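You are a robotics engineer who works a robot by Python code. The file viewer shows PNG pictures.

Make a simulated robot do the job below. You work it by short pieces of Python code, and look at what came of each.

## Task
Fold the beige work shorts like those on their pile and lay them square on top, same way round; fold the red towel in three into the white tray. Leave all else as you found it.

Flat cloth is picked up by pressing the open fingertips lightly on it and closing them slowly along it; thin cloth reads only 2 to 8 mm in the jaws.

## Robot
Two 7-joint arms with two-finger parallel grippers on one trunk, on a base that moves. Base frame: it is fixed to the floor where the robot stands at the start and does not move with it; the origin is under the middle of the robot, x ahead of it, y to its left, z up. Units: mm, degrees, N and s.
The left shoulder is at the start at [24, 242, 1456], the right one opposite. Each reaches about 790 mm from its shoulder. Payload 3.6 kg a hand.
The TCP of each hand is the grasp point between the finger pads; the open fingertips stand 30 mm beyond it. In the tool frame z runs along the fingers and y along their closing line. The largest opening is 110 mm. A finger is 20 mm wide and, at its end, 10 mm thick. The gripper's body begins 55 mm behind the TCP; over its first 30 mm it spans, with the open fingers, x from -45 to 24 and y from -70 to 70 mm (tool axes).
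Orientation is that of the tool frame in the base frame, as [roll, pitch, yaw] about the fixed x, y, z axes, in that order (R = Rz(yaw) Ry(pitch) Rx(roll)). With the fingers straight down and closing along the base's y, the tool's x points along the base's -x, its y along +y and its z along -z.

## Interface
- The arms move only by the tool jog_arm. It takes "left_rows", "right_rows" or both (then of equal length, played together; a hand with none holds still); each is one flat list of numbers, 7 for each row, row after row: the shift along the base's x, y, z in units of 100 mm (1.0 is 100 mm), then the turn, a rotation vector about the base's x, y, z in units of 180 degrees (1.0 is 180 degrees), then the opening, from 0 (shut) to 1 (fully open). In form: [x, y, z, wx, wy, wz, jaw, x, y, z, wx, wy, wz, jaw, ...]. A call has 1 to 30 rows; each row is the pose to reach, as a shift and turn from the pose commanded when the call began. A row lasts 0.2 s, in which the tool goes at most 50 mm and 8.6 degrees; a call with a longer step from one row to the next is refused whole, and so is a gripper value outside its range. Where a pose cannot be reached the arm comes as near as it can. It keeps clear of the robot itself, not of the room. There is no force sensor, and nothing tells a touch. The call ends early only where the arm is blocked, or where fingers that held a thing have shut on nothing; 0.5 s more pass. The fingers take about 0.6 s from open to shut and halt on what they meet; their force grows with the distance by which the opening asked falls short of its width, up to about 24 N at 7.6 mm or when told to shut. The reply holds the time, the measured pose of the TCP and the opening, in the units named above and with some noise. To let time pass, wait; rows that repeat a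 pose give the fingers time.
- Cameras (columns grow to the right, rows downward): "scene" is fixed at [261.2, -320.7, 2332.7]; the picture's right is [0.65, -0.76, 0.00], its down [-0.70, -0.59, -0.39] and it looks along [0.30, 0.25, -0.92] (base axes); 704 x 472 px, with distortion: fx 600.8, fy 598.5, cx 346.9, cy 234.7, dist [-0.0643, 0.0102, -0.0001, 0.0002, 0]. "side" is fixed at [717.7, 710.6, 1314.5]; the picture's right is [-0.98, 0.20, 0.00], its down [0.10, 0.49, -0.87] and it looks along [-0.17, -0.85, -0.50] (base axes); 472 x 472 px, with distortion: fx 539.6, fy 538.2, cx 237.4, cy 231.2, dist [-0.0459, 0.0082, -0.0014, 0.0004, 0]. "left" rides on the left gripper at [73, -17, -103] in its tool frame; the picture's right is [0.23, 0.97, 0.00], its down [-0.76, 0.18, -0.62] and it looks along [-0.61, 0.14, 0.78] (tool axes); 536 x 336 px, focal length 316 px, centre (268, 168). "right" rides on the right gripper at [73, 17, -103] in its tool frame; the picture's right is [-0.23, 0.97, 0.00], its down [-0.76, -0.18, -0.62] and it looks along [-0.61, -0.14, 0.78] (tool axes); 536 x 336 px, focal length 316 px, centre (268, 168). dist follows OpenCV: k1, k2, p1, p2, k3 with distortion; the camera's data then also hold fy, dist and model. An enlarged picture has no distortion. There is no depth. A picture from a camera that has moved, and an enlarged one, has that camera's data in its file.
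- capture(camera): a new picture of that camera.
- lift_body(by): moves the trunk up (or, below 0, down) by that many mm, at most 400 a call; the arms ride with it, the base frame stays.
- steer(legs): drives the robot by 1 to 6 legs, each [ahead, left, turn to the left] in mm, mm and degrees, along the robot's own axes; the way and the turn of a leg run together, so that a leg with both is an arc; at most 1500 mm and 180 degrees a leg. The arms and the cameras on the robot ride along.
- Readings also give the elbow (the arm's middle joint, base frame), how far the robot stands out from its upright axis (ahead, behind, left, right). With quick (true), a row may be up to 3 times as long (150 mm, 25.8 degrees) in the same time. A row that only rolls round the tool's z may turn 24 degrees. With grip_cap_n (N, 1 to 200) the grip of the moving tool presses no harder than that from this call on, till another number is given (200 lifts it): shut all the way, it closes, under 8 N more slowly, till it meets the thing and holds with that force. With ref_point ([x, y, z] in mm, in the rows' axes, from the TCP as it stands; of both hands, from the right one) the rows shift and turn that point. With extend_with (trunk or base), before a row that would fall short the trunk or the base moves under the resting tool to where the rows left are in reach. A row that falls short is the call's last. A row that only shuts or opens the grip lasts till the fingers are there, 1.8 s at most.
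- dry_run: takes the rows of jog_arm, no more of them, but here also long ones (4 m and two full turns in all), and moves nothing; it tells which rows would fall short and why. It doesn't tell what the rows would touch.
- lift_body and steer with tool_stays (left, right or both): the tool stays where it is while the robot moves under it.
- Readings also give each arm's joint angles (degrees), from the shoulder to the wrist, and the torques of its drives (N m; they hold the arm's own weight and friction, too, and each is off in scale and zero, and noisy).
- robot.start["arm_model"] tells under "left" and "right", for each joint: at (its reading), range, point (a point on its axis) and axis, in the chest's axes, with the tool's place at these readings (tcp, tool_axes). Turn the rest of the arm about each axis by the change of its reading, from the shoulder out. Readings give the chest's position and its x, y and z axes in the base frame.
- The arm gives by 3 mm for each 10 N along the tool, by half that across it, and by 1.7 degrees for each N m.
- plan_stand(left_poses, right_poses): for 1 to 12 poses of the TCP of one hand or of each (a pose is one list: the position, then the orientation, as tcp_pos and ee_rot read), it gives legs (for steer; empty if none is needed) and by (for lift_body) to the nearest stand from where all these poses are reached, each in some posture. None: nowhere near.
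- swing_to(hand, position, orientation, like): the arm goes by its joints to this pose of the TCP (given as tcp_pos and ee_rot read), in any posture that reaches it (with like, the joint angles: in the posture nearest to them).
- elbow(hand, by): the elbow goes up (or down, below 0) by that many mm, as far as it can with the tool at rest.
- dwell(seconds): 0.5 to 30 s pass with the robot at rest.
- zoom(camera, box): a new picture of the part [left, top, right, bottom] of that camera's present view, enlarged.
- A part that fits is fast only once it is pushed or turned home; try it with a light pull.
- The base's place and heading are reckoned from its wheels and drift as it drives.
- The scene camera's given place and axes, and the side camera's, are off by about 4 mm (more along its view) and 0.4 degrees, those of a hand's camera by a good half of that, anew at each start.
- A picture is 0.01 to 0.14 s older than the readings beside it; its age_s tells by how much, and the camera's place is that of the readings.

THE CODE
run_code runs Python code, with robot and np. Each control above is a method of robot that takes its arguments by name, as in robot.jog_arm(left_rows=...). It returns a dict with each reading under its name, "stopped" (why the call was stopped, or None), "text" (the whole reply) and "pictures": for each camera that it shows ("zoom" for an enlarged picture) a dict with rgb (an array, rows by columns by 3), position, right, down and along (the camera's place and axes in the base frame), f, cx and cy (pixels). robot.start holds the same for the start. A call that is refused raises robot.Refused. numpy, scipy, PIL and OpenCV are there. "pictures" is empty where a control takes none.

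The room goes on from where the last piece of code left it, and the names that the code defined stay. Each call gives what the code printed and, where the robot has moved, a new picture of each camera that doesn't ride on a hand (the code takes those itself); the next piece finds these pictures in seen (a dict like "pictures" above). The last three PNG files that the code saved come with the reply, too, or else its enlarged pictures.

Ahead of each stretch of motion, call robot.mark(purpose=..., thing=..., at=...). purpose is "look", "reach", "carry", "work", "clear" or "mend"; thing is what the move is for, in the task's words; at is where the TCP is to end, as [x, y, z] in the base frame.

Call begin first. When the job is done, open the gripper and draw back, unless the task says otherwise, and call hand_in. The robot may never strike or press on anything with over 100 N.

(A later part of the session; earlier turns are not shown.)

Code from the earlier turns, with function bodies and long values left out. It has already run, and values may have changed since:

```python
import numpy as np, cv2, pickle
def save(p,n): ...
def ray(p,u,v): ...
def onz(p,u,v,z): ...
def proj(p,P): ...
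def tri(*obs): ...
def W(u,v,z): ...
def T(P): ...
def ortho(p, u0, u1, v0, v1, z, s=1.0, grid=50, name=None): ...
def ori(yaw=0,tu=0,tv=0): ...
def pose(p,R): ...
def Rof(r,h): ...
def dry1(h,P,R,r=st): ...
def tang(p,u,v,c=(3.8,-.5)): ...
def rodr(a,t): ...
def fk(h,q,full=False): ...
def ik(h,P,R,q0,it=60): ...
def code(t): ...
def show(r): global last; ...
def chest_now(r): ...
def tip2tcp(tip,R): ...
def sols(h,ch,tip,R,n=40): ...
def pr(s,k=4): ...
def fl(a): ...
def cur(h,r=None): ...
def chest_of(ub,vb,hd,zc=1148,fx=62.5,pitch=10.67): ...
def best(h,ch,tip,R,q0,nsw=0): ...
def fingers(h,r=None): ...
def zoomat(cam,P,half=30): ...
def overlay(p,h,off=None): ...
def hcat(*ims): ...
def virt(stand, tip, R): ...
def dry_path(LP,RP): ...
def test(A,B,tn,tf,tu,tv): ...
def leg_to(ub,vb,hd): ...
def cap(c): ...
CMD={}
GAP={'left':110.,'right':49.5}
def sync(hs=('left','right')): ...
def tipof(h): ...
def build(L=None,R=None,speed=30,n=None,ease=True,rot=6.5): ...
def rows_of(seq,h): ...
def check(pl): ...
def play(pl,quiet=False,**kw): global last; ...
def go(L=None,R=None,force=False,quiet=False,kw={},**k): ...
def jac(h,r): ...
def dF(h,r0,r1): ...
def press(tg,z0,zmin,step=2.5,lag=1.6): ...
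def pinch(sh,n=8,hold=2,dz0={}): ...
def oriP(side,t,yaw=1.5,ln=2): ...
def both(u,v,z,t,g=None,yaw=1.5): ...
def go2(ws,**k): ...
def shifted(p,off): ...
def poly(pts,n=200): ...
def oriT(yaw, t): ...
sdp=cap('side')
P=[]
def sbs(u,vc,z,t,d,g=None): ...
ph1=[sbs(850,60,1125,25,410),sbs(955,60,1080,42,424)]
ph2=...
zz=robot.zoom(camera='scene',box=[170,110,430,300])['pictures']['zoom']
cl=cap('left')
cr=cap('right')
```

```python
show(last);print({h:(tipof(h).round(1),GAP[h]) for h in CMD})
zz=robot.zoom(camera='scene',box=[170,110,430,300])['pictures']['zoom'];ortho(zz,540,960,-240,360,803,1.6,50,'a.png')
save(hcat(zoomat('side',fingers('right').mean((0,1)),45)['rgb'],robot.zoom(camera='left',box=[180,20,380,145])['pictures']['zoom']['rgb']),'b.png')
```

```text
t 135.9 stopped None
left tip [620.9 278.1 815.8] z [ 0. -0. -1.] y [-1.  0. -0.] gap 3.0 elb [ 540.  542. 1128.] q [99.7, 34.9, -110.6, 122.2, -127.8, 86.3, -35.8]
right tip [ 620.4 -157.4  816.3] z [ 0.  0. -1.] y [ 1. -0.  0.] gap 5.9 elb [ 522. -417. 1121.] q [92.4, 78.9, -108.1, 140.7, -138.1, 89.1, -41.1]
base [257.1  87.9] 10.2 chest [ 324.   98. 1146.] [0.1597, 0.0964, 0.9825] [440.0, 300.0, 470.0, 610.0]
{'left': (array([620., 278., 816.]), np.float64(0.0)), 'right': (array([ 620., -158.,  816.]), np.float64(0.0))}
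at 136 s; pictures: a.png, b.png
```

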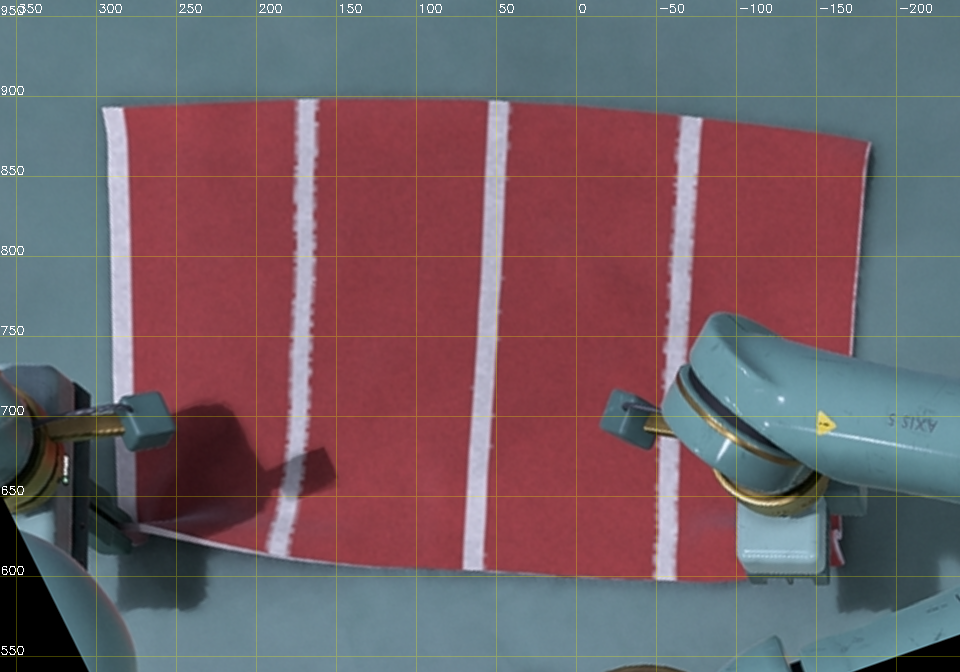

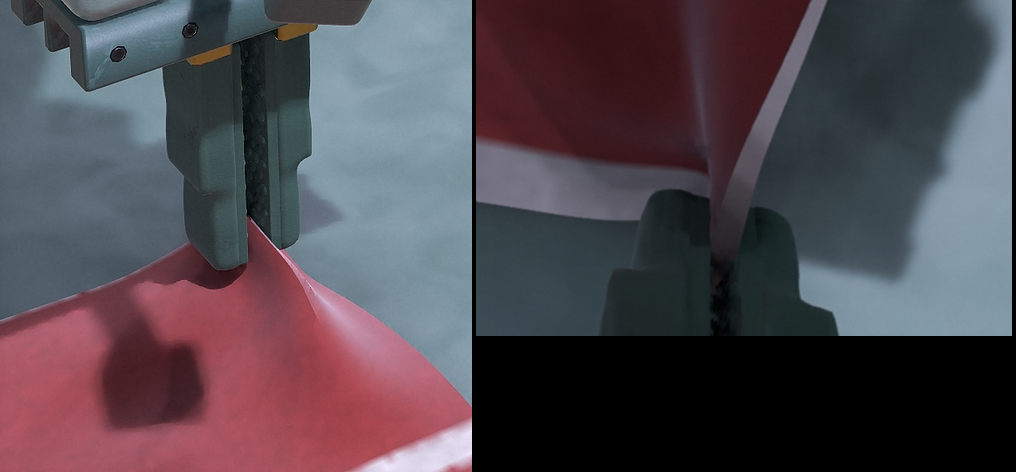

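```python
robot.mark(purpose='reach',thing='red towel',at=fl(W(625,266,833)))
L=[((606,278,815),None,30),((596,278,845),ori(96,0,0),34),((605,274,875),ori(135,0,0),34),((625,266,840),ori(180,0,0),34)]
R=[((608,-158,815),None,40),((602,-156,850),ori(-84,0,0),38),((770,40,900),ori(-45,15,0),34),((872,268,842),ori(0,28,0),34)]
go(L,R,speed=32)
zz=robot.zoom(camera='scene',box=[170,110,430,300])['pictures']['zoom'];ortho(zz,540,960,-240,360,803,1.6,50,'a.png')
cl=cap('left');cr=cap('right');save(hcat(cl['rgb'],cr['rgb']),'b.png')
save(hcat(ortho(cl,540,720,180,360,802,3,20),ortho(cr,780,960,180,360,802,3,20)),'c.png')
```

```text
DRY: right hand would fall short: row 4, 5, 6, 7 (row 4: joint 4 at its end (1 is at the shoulder); short by 20.0 mm and 3.0 degrees; another posture of the arm reaches the last pose; with extend_with the robot looks for a place from which the rows are in reach)
at 136 s; pictures: scene, side, a.png, b.png, c.png
```

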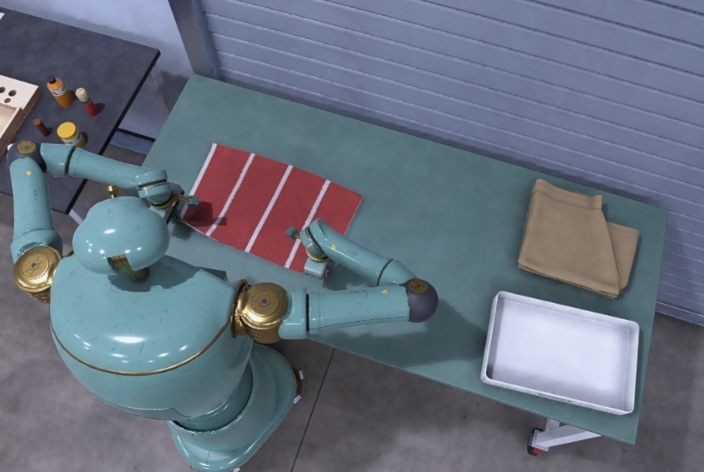

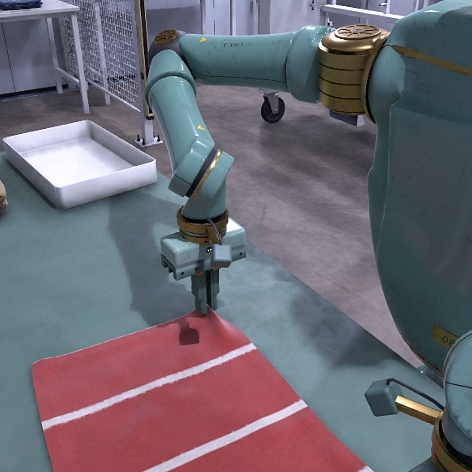

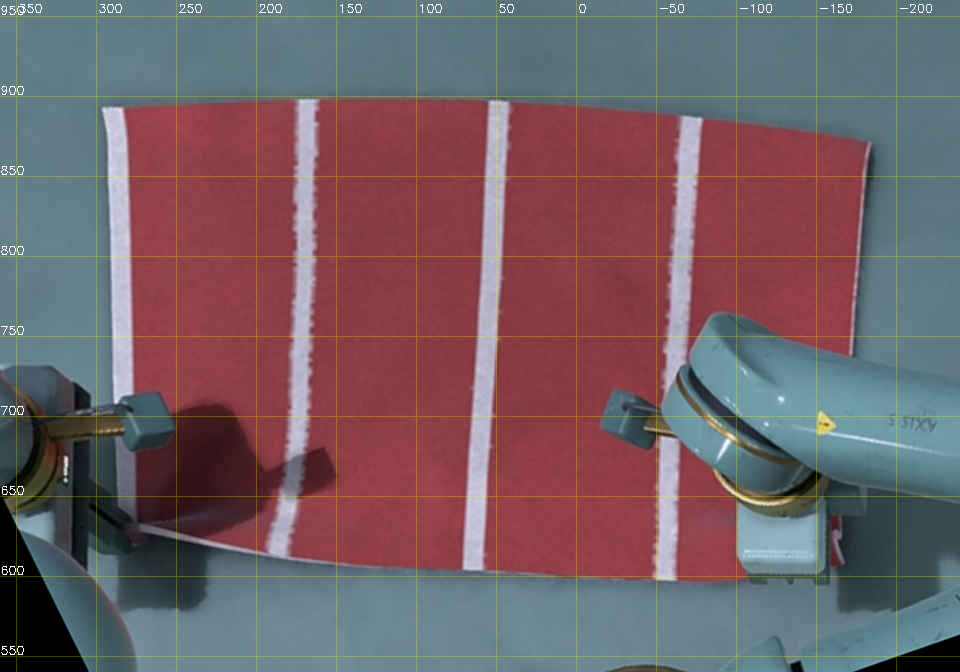

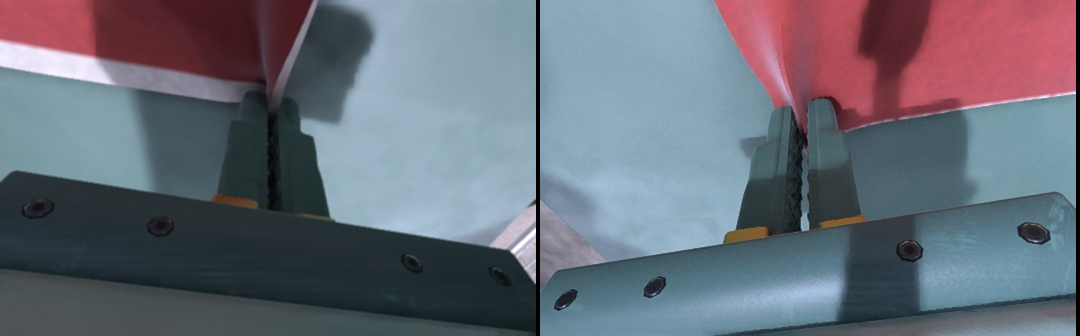

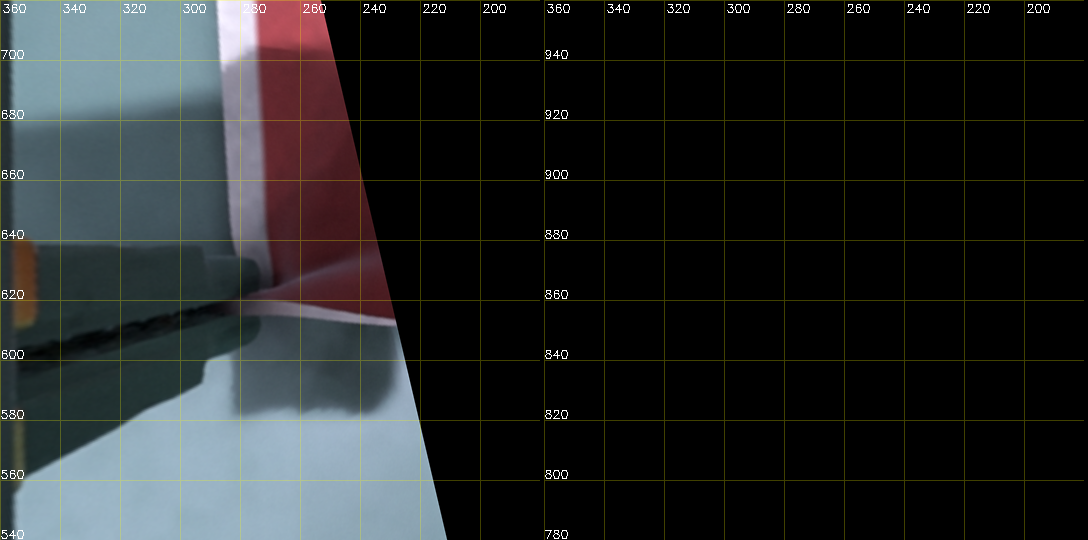

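```python
R=[((608,-158,816),ori(-90,-4,0),40),((610,-154,850),ori(-84,-6,0),38),((780,40,900),ori(-45,12,0),34),((872,268,842),ori(0,28,0),34)]
r=go(L,R,speed=32)
if r:
    zz=robot.zoom(camera='scene',box=[170,110,430,300])['pictures']['zoom'];ortho(zz,540,960,-240,360,803,1.6,50,'a.png')
    cl=cap('left');cr=cap('right');save(hcat(cl['rgb'],cr['rgb']),'b.png')
    save(hcat(ortho(cl,540,720,180,360,802,3,20),ortho(cr,780,960,180,360,802,3,20)),'c.png')
```

```text
t 141.0 stopped None
left tip [624.8 266.  840. ] z [-0.  0. -1.] y [ 0. -1. -0.] gap 33.7 elb [ 537.  540. 1091.] q [90.4, 34.9, -95.1, 122.1, -135.5, 103.2, 45.8]
right tip [871.5 269.  841.9] z [ 0.47 -0.   -0.88] y [ 0.  1. -0.] gap 33.7 elb [ 660.   14. 1120.] q [98.6, -13.5, -112.1, 50.8, -129.0, 78.4, -118.6]
base [257.   87.9] 10.2 chest [ 325.   99. 1146.] [0.1601, 0.097, 0.9823] [650.0, 300.0, 460.0, 310.0]
at 141 s; pictures: scene, side, a.png, b.png, c.png
```

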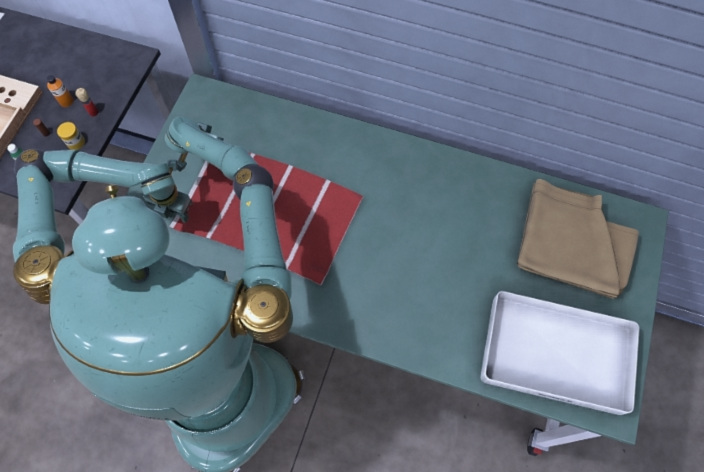

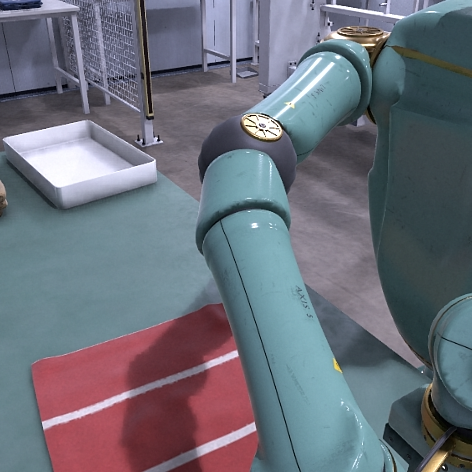

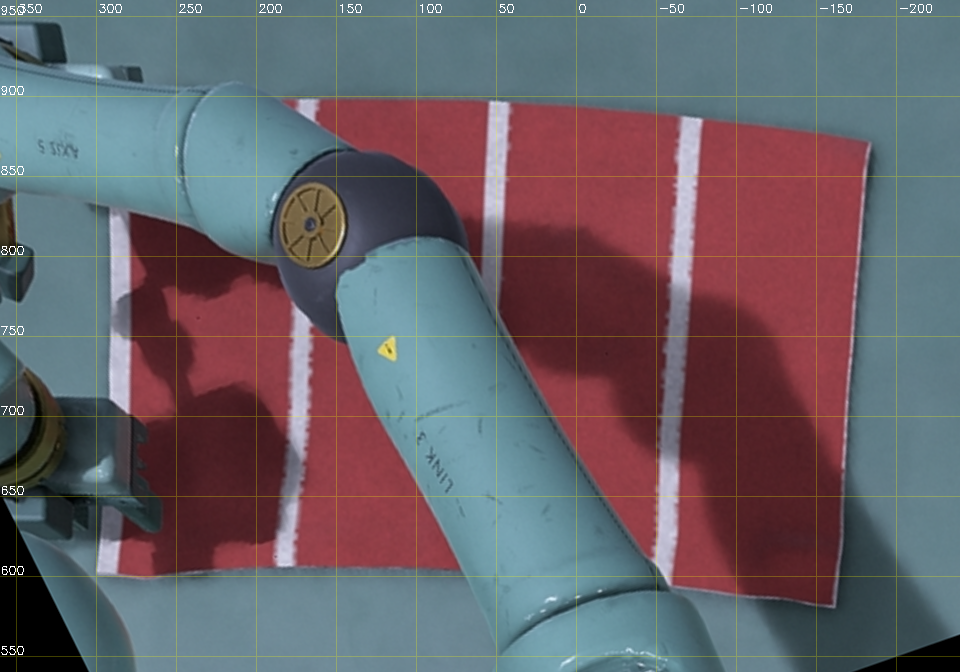

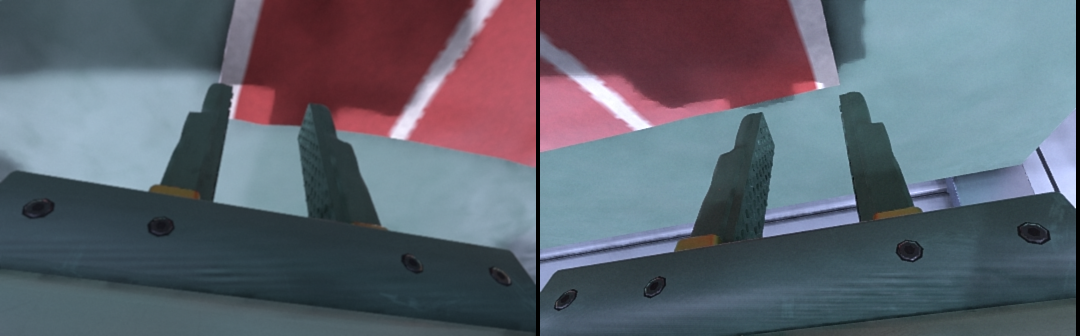

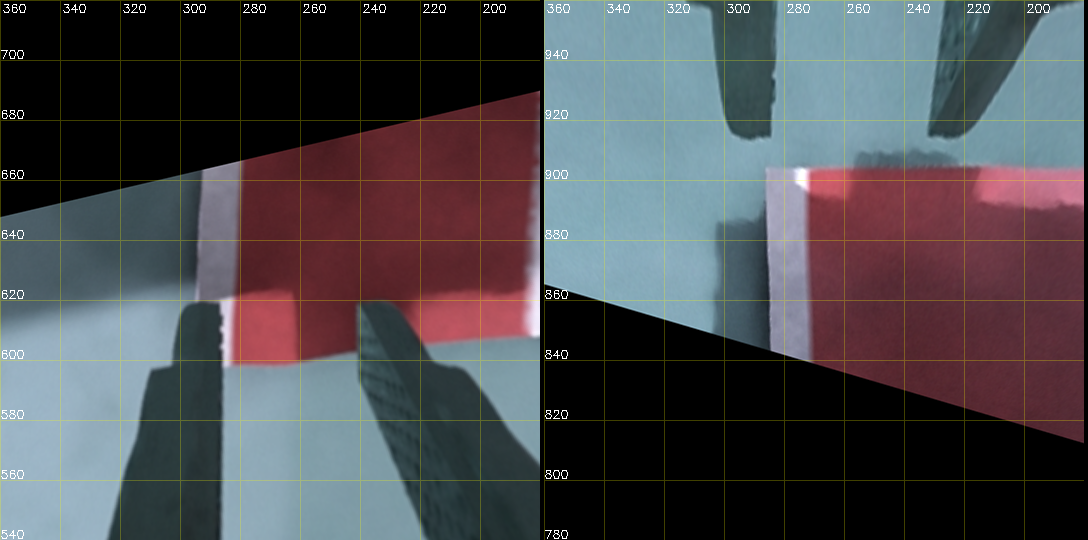

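```python
press({'left':(622,271,0),'right':(881,262,4.7)},805,796,step=2.5,lag=1.2)
```

```text
left cmd 805 meas 804.7 dF [ 0.  0. -0.]
right cmd 805 meas 806.1 dF [ 0.  0. -0.]
left cmd 802.5 meas 803.5 dF [-0.7  0.4  3.8]
right cmd 802.5 meas 804.9 dF [ 0.2 -0.7  3.5]
at 143 s; pictures: scene, side
```

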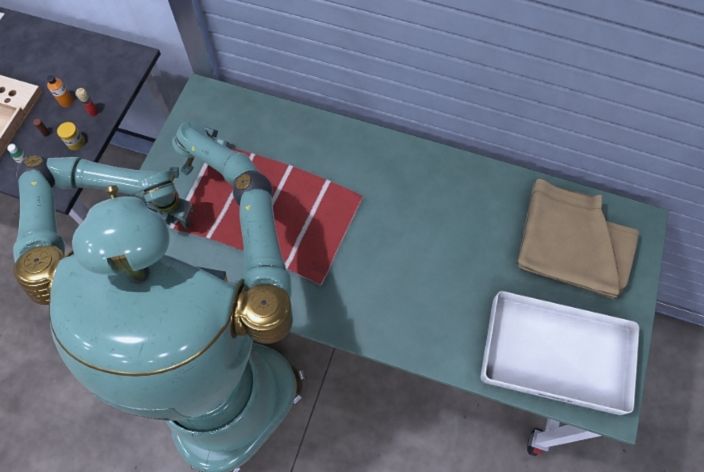

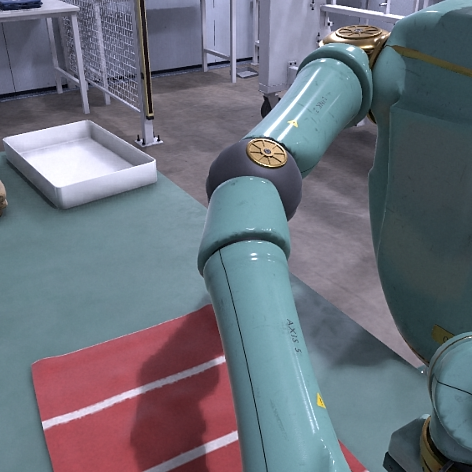

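```python
pinch({'left':(0,-13,0),'right':(0,-13,0)},n=6,dz0={'left':-1.2,'right':-1})
cl=cap('left');cr=cap('right');save(hcat(cl['rgb'],cr['rgb']),'b.png')
```

```text
t 144.2 stopped None
left tip [621.8 258.9 803.2] z [-0.  0. -1.] y [ 0. -1. -0.] gap 5.9 elb [ 537.  531. 1068.] q [85.9, 33.1, -97.4, 119.6, -139.3, 100.0, 47.5]
right tip [880.5 252.  809.5] z [ 0.47  0.01 -0.88] y [-0.  1.  0.] gap 6.7 elb [ 664.    2. 1101.] q [95.1, -11.3, -113.6, 51.0, -130.8, 73.9, -116.4]
base [257.   87.9] 10.2 chest [ 324.   99. 1146.] [0.1591, 0.0968, 0.9825] [650.0, 300.0, 450.0, 300.0]
at 144 s; pictures: scene, side, b.png
```

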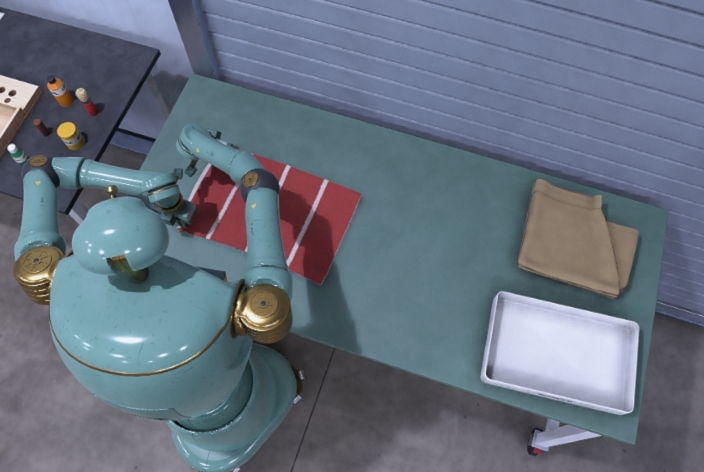

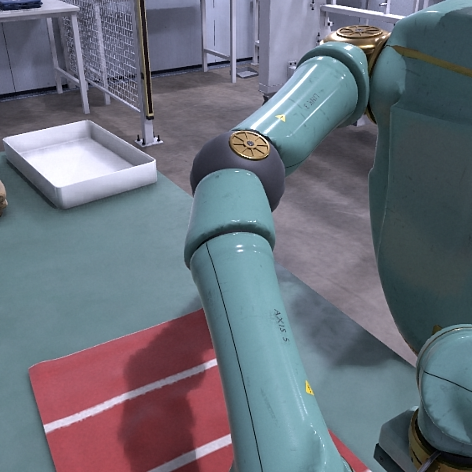

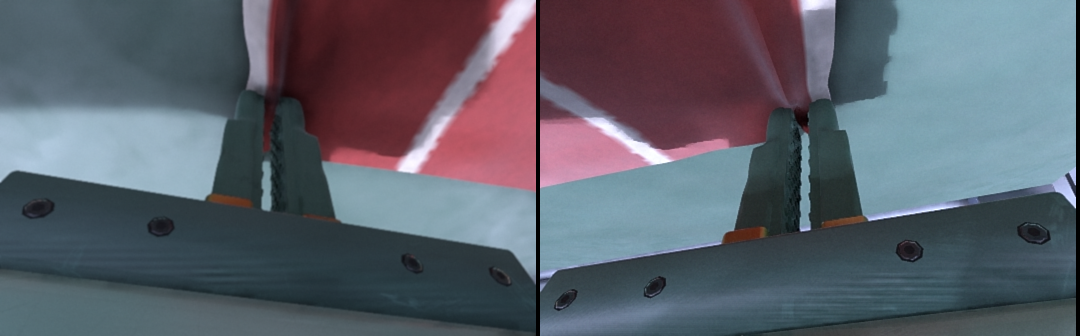

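```python
robot.mark(purpose='work',thing='red towel',at=fl(W(614,40,846)))
L=[((622,250,835),ori(180,0,0),None),((620,212,880),ori(179,0,2),None),((618,145,903),ori(178,0,4),None),((616,78,880),ori(178,0,6),None),((614,41,818),ori(178,0,7),None)]
R=[((881,241,841),ori(0,28,1),None),((879,202,887),ori(-1,27,4),None),((877,133,912),ori(-2,24,8),None),((875,63,886),ori(-2,20,11),None),((873,24,822),ori(-2,18,12),None)]
r=go(L,R,speed=20)
def lookT():
    global cl,cr,zz
    zz=robot.zoom(camera='scene',box=[190,110,430,300])['pictures']['zoom'];ortho(zz,540,960,-240,260,808,1.6,50,'a.png')
    cl=cap('left');cr=cap('right');save(hcat(cl['rgb'],cr['rgb']),'b.png')
    save(robot.zoom(camera='side',box=[0,240,330,472])['pictures']['zoom'],'c.png')
lookT()
```

```text
t 148.6 stopped None
left tip [614.3  40.3 817.8] z [ 0.    0.12 -0.99] y [-0.03 -0.99 -0.12] gap 3.0 elb [ 605.  300. 1080.] q [89.4, -11.9, -100.0, 90.5, -135.8, 108.8, 57.1]
right tip [873.2  23.8 821.7] z [ 0.31  0.2  -0.93] y [0.04 0.98 0.22] gap 3.7 elb [ 673. -258. 1123.] q [98.3, 38.2, -108.0, 94.6, -126.0, 63.3, -118.4]
base [257.   87.9] 10.2 chest [ 325.   98. 1147.] [0.1596, 0.0961, 0.9825] [610.0, 300.0, 300.0, 490.0]
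at 149 s; pictures: scene, side, a.png, b.png, c.png
```

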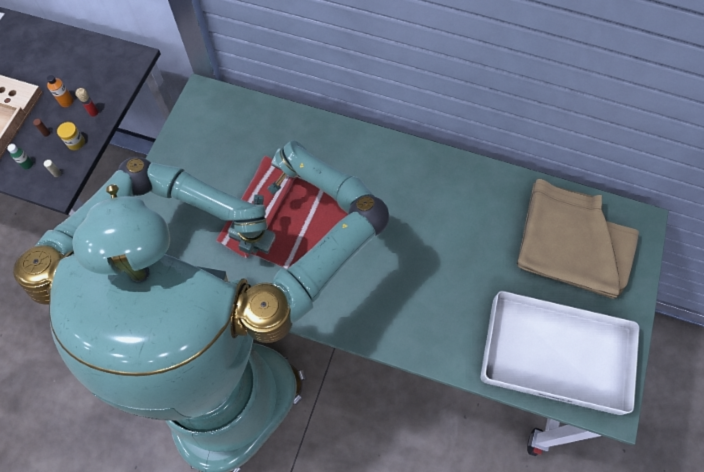

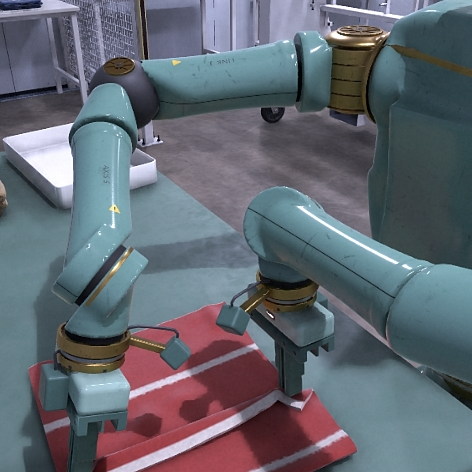

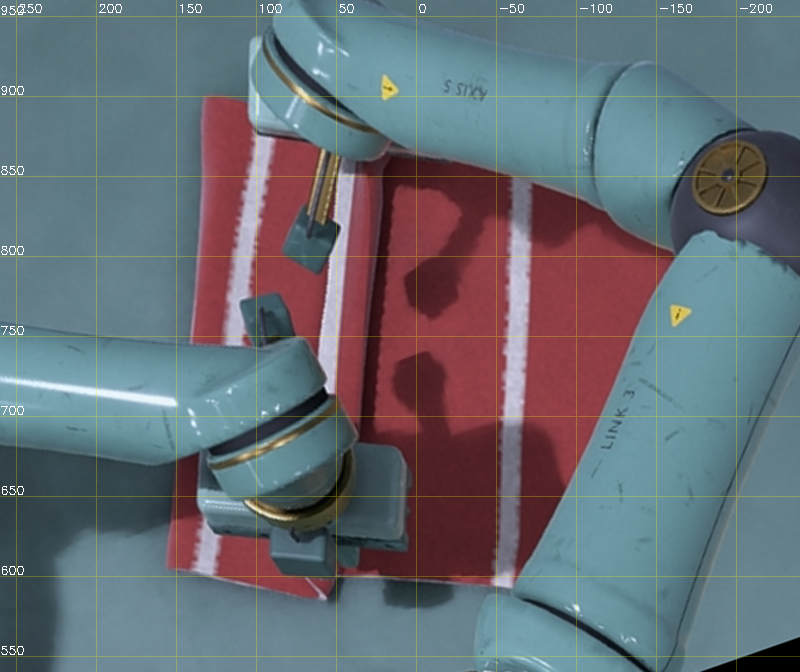

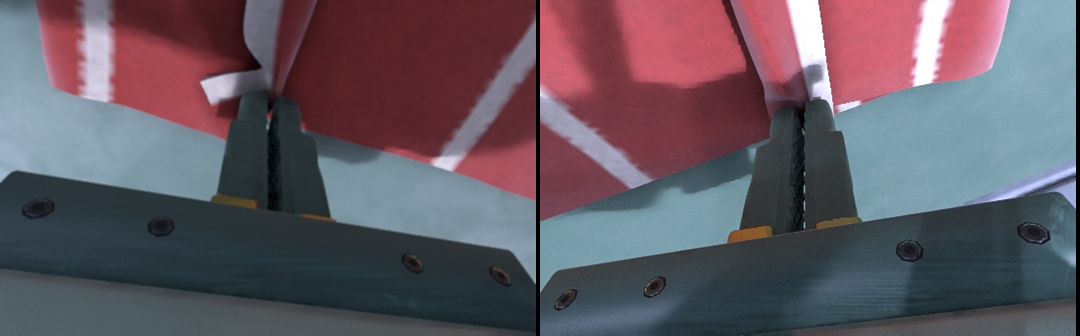

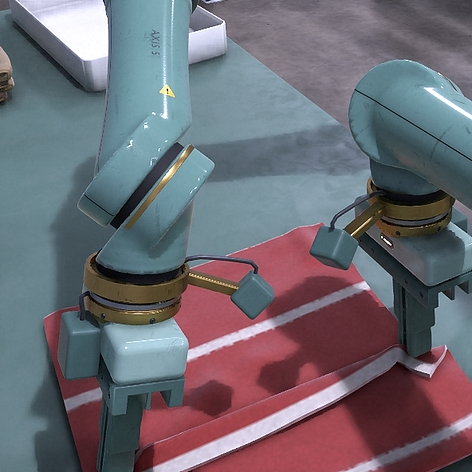

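```python
L=[((620,33,816),ori(178,0,4),0)];R=[((874,24,820),ori(-2,18,8),0)]
go(L,R,speed=10,quiet=True,ease=False)
L=[((620,20,815),ori(178,0,0),32),((620,-14,812),ori(178,0,-5),30)]
R=[((874,10,819),ori(-2,18,3),32),((873,-28,816),ori(-2,18,0),30)]
r=go(L,R,speed=10);lookT()
```

```text
t 151.2 stopped None
left tip [620.4 -14.4 812.8] z [-0.   -0.08 -1.  ] y [-0.03 -1.    0.08] gap 29.2 elb [ 595.  292. 1048.] q [82.7, -13.1, -94.6, 86.7, -138.6, 101.0, 57.3]
right tip [873.7 -27.3 816.1] z [ 0.31  0.   -0.95] y [0.03 1.   0.01] gap 29.6 elb [ 674. -259. 1141.] q [103.1, 38.1, -114.8, 95.1, -129.1, 71.3, -122.3]
base [257.   87.9] 10.2 chest [ 325.   99. 1146.] [0.1602, 0.0968, 0.9823] [600.0, 300.0, 310.0, 490.0]
at 151 s; pictures: scene, side, a.png, b.png, c.png
```

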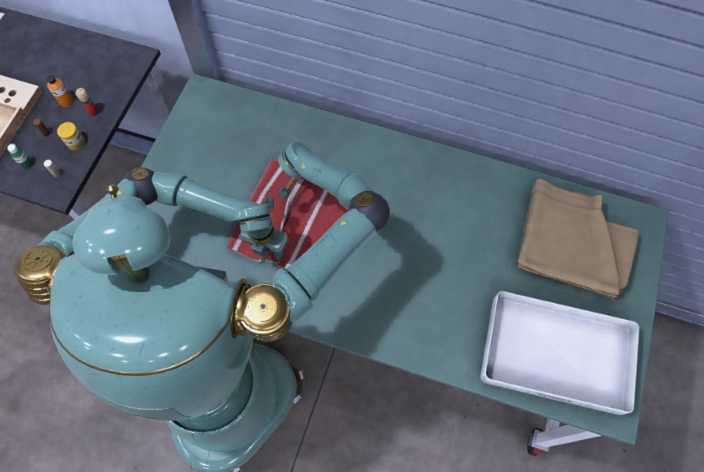

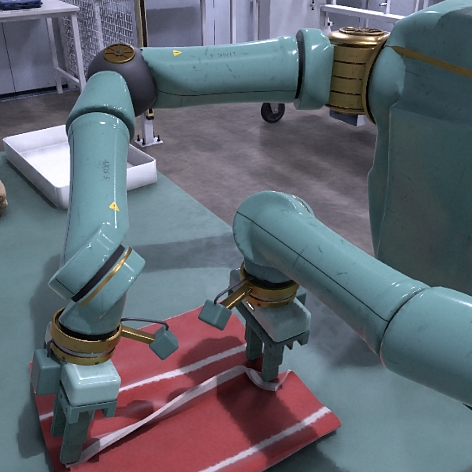

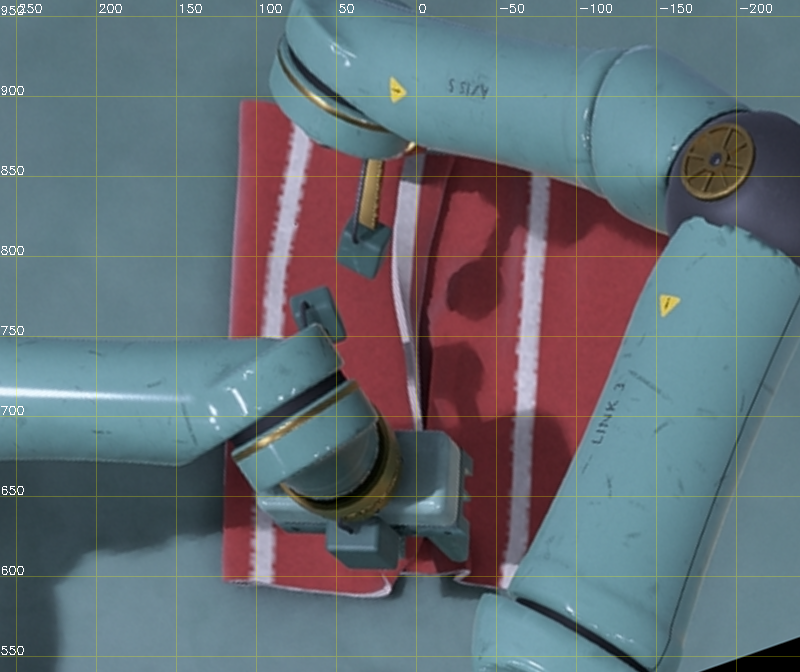

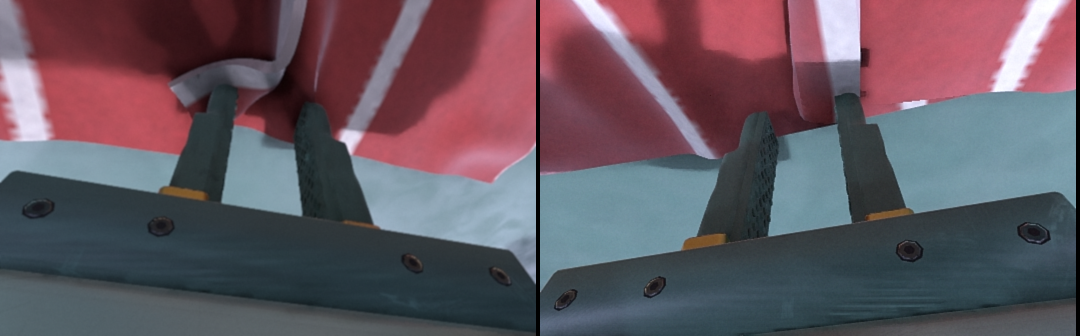

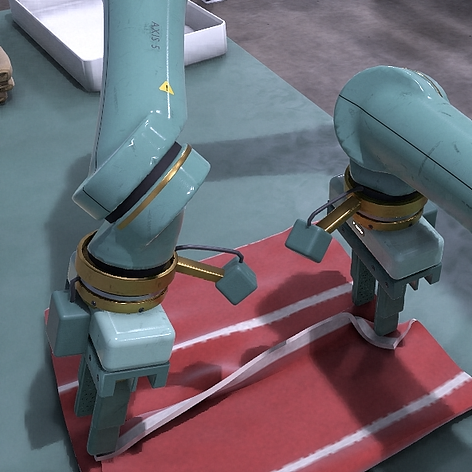

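```python
robot.mark(purpose='clear',thing='red towel',at=fl(W(620,-20,880)))
L=[((620,-15,828),None,30),((620,-20,850),ori(178,0,-6),30)]
R=[((873,-29,832),None,30),((872,-40,856),ori(-2,18,0),30)]
r=go(L,R,speed=14);lookT()
```

```text
t 152.8 stopped None
left tip [620.1 -19.9 850.3] z [ 0.  -0.1 -1. ] y [-0.03 -0.99  0.1 ] gap 29.2 elb [ 601.  291. 1069.] q [86.6, -13.5, -91.5, 88.7, -136.6, 103.7, 57.7]
right tip [872.9 -39.8 856.3] z [ 0.31  0.   -0.95] y [0.03 1.   0.01] gap 29.6 elb [ 666. -275. 1163.] q [108.3, 41.4, -114.5, 98.6, -126.4, 74.9, -125.8]
base [257.   87.9] 10.2 chest [ 325.   99. 1146.] [0.1604, 0.0969, 0.9823] [600.0, 300.0, 310.0, 500.0]
at 153 s; pictures: scene, side, a.png, b.png, c.png
```

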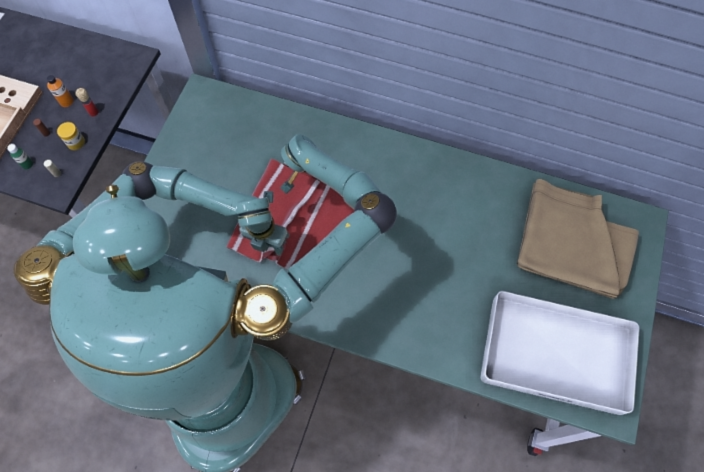

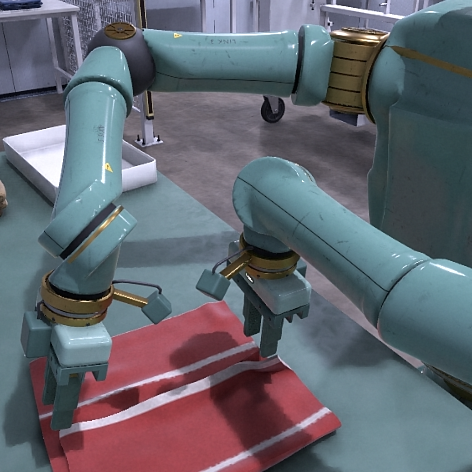

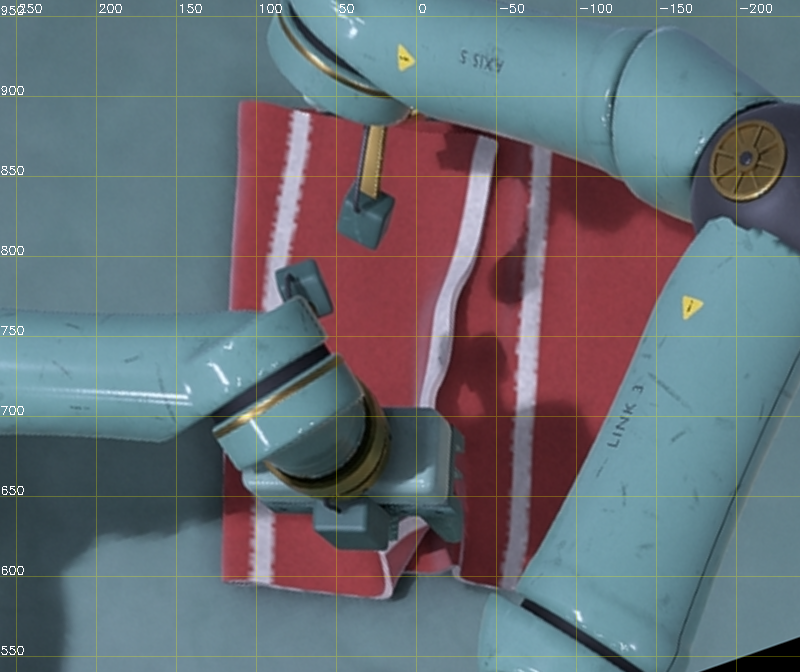

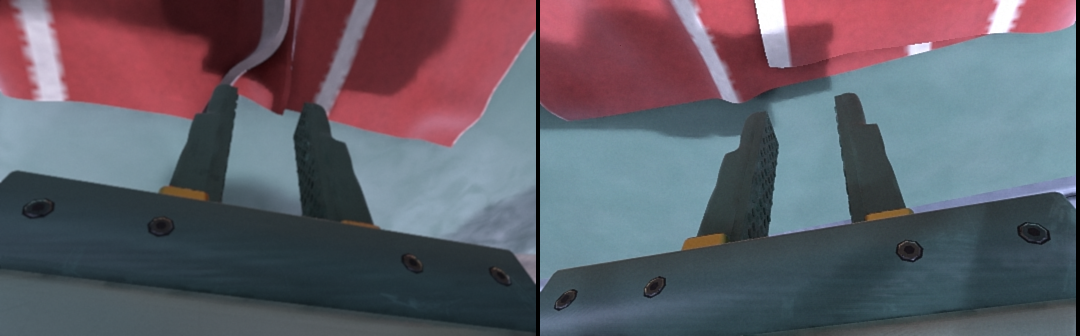

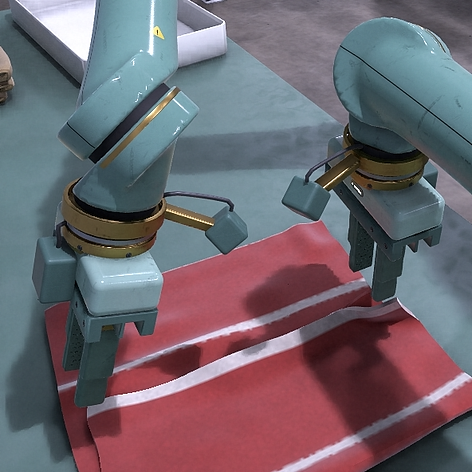

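```python
robot.mark(purpose='reach',thing='red towel',at=fl(W(603,-148,833)))
lg=leg_to(257,-82,10.2);print(lg)
r=robot.steer(legs=[lg]);show(r);sync()
lookT()
save(hcat(ortho(cl,520,700,-260,-20,803,2.4,20),ortho(cr,780,960,-280,-40,803,2.4,20)),'b.png')
```

```text
[-30.1, -167.3, 0.0]
t 154.8 stopped None
left tip [ 621.1 -187.9  850.1] z [ 0.   -0.1  -0.99] y [-0.03 -0.99  0.1 ] gap 29.2 elb [ 601.  124. 1069.] q [86.5, -13.5, -91.5, 88.6, -136.5, 103.6, 57.6]
right tip [ 873.4 -206.8  855.6] z [ 0.31 -0.   -0.95] y [0.03 1.   0.01] gap 29.6 elb [ 668. -442. 1163.] q [108.3, 41.3, -114.5, 98.6, -126.4, 74.9, -125.9]
base [256.6 -79.6] 10.4 chest [ 325.  -70. 1146.] [0.1603, 0.097, 0.9823] [600.0, 310.0, 310.0, 500.0]
at 155 s; pictures: scene, side, a.png, c.png, b.png
```

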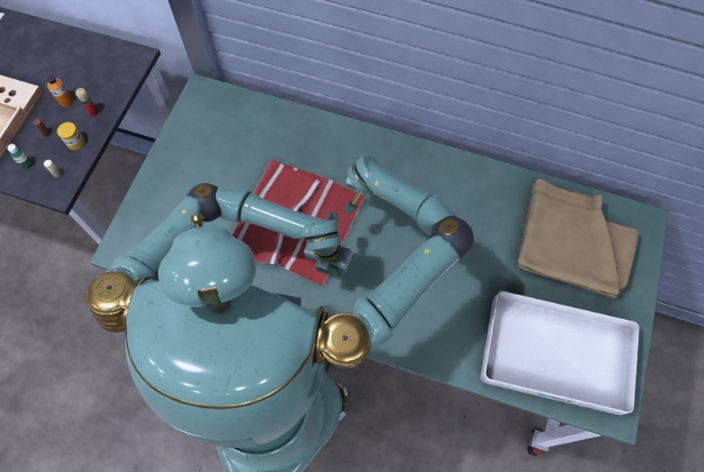

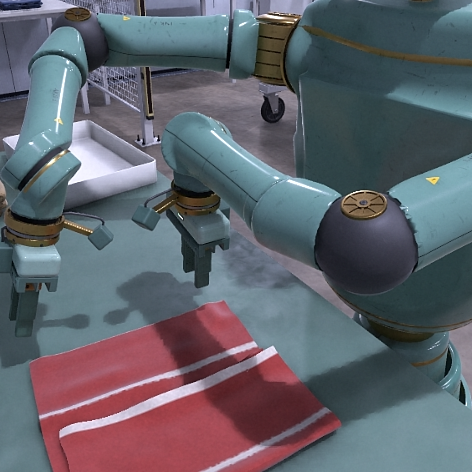

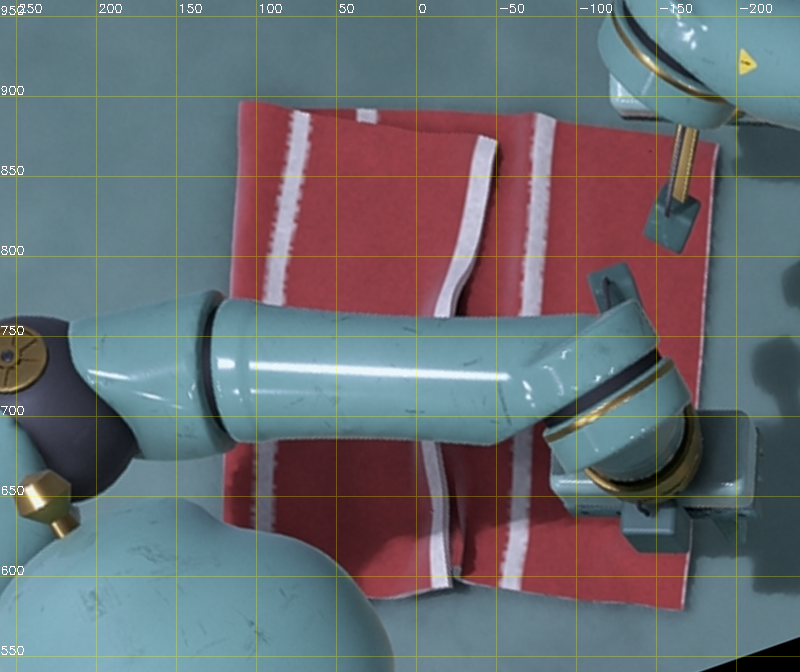

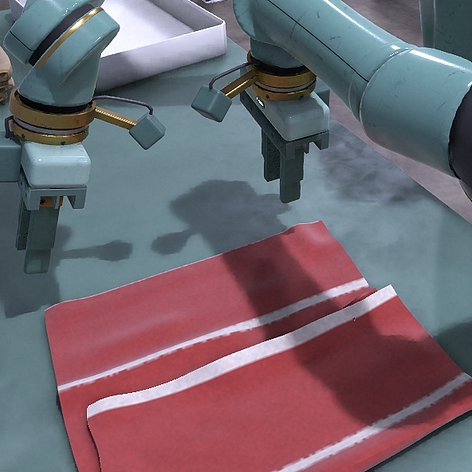

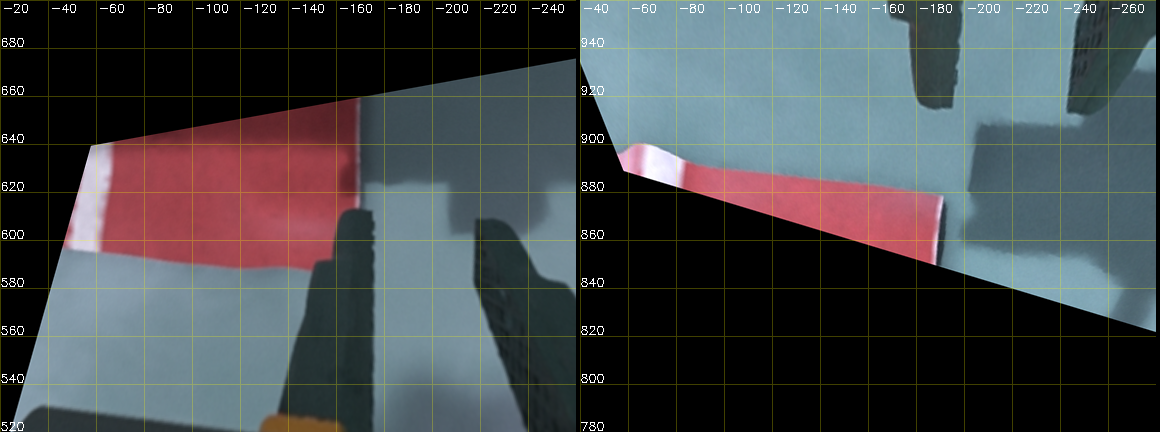

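```python
go([((612,-155,830),ori(178,0,-1),37),((607,-143,812),ori(178,0,0),37)],[((864,-175,835),ori(-2,14,0),37),((859,-164,814),ori(-2,12,0),37)],speed=16,quiet=True)
press({'left':(607,-143,0),'right':(859,-164,2.1)},804,796,step=2.5,lag=1.2)
```

```text
left cmd 804 meas 804.2 dF [ 0.  0. -0.]
right cmd 804 meas 805.1 dF [ 0.  0. -0.]
left cmd 801.5 meas 803.4 dF [-0.2  1.1  4.6]
right cmd 801.5 meas 804.4 dF [-1.1 -1.3  4.2]
at 158 s; pictures: scene, side
```

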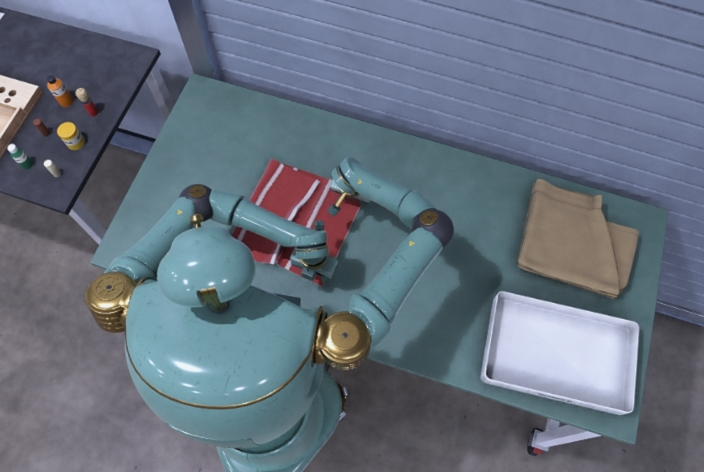

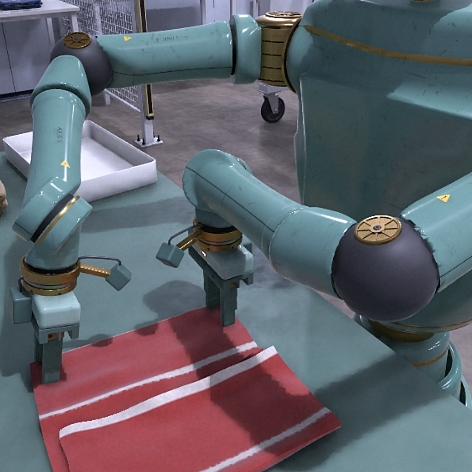

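```python
pinch({'left':(0,-15,0),'right':(0,3,0)},n=7,dz0={'left':-.5,'right':-.5})
lookT()
```

```text
t 160.2 stopped None
left tip [ 607.4 -156.4  803.3] z [ 0.  0. -1.] y [-0.03 -1.   -0.  ] gap 6.3 elb [ 598.  131. 1054.] q [84.4, -12.3, -98.3, 90.1, -138.7, 103.5, 59.7]
right tip [ 859.  -160.8  806.6] z [ 0.21 -0.   -0.98] y [0.03 1.   0.01] gap 5.9 elb [ 687. -396. 1135.] q [101.6, 32.4, -113.6, 90.4, -123.0, 74.0, -125.1]
base [256.6 -79.3] 10.4 chest [ 324.  -69. 1146.] [0.1591, 0.0972, 0.9825] [600.0, 310.0, 300.0, 460.0]
at 160 s; pictures: scene, side, a.png, b.png, c.png
```

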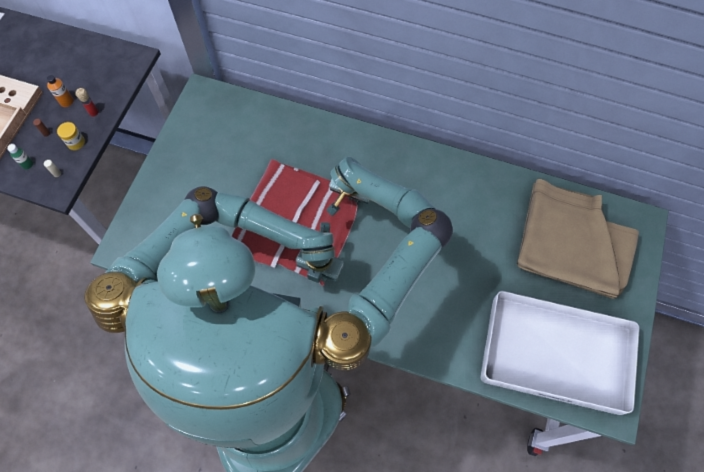

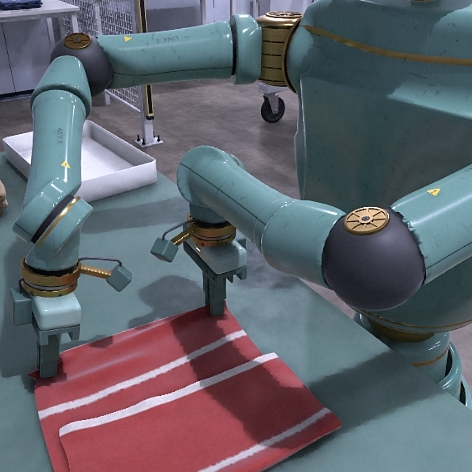

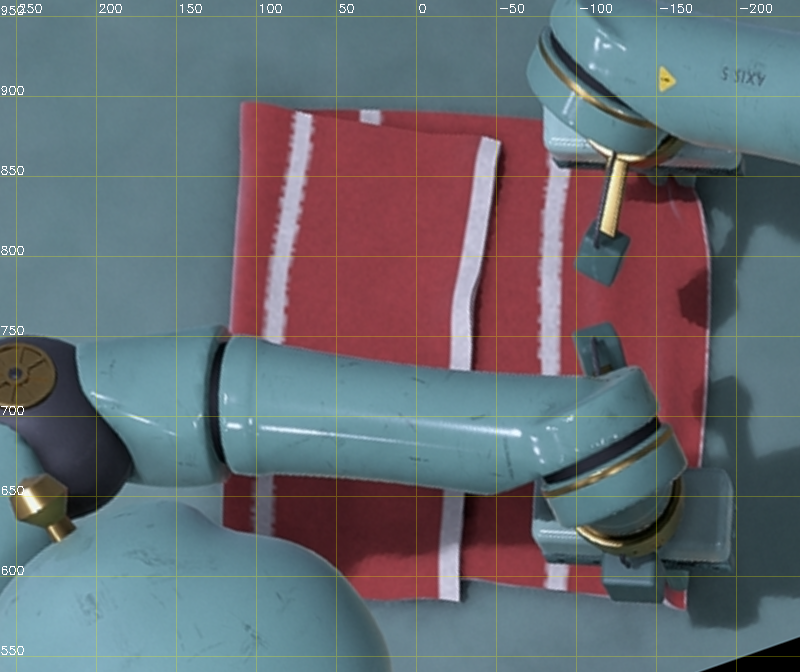

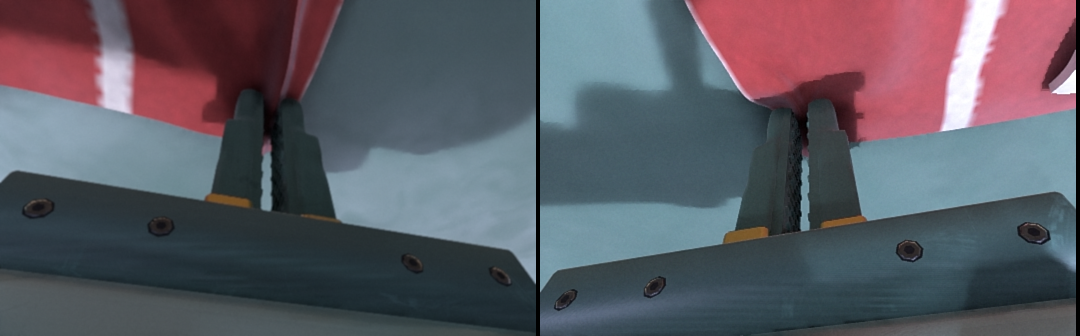

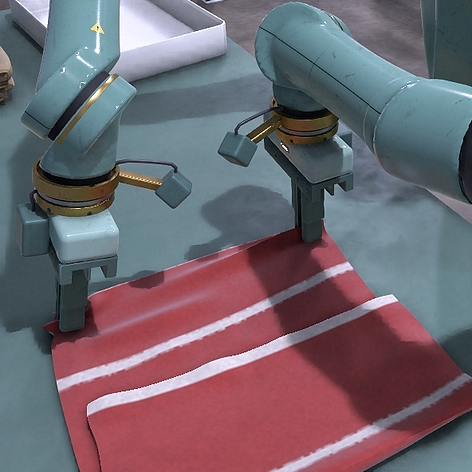

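```python
robot.mark(purpose='work',thing='red towel',at=fl(W(621,55,855)))
L=[((608,-150,835),ori(178,0,0),None),((611,-115,878),ori(178,0,-3),None),((615,-50,902),ori(178,0,-7),None),((619,16,880),ori(178,0,-11),None),((621,54,826),ori(178,0,-15),None)]
R=[((860,-155,837),ori(-2,13,0),None),((864,-122,878),ori(-2,15,-2),None),((869,-63,899),ori(-2,18,-5),None),((873,-2,879),ori(-2,21,-8),None),((876,33,830),ori(-2,23,-11),None)]
r=go(L,R,speed=20);lookT()
```

```text
t 164.3 stopped None
left tip [621.1  55.  825.5] z [ 0.01 -0.26 -0.97] y [-0.03 -0.97  0.26] gap 4.4 elb [ 512.  380. 1045.] q [78.7, 37.5, -86.5, 122.3, -133.2, 91.2, 44.4]
right tip [875.1  33.3 830.4] z [ 0.39 -0.17 -0.9 ] y [ 0.03  0.98 -0.18] gap 5.5 elb [ 672. -174. 1130.] q [101.0, -9.3, -117.8, 54.6, -124.4, 85.4, -125.0]
base [256.6 -79.3] 10.4 chest [ 325.  -69. 1146.] [0.1597, 0.0975, 0.9823] [640.0, 310.0, 470.0, 300.0]
at 164 s; pictures: scene, side, a.png, b.png, c.png
```

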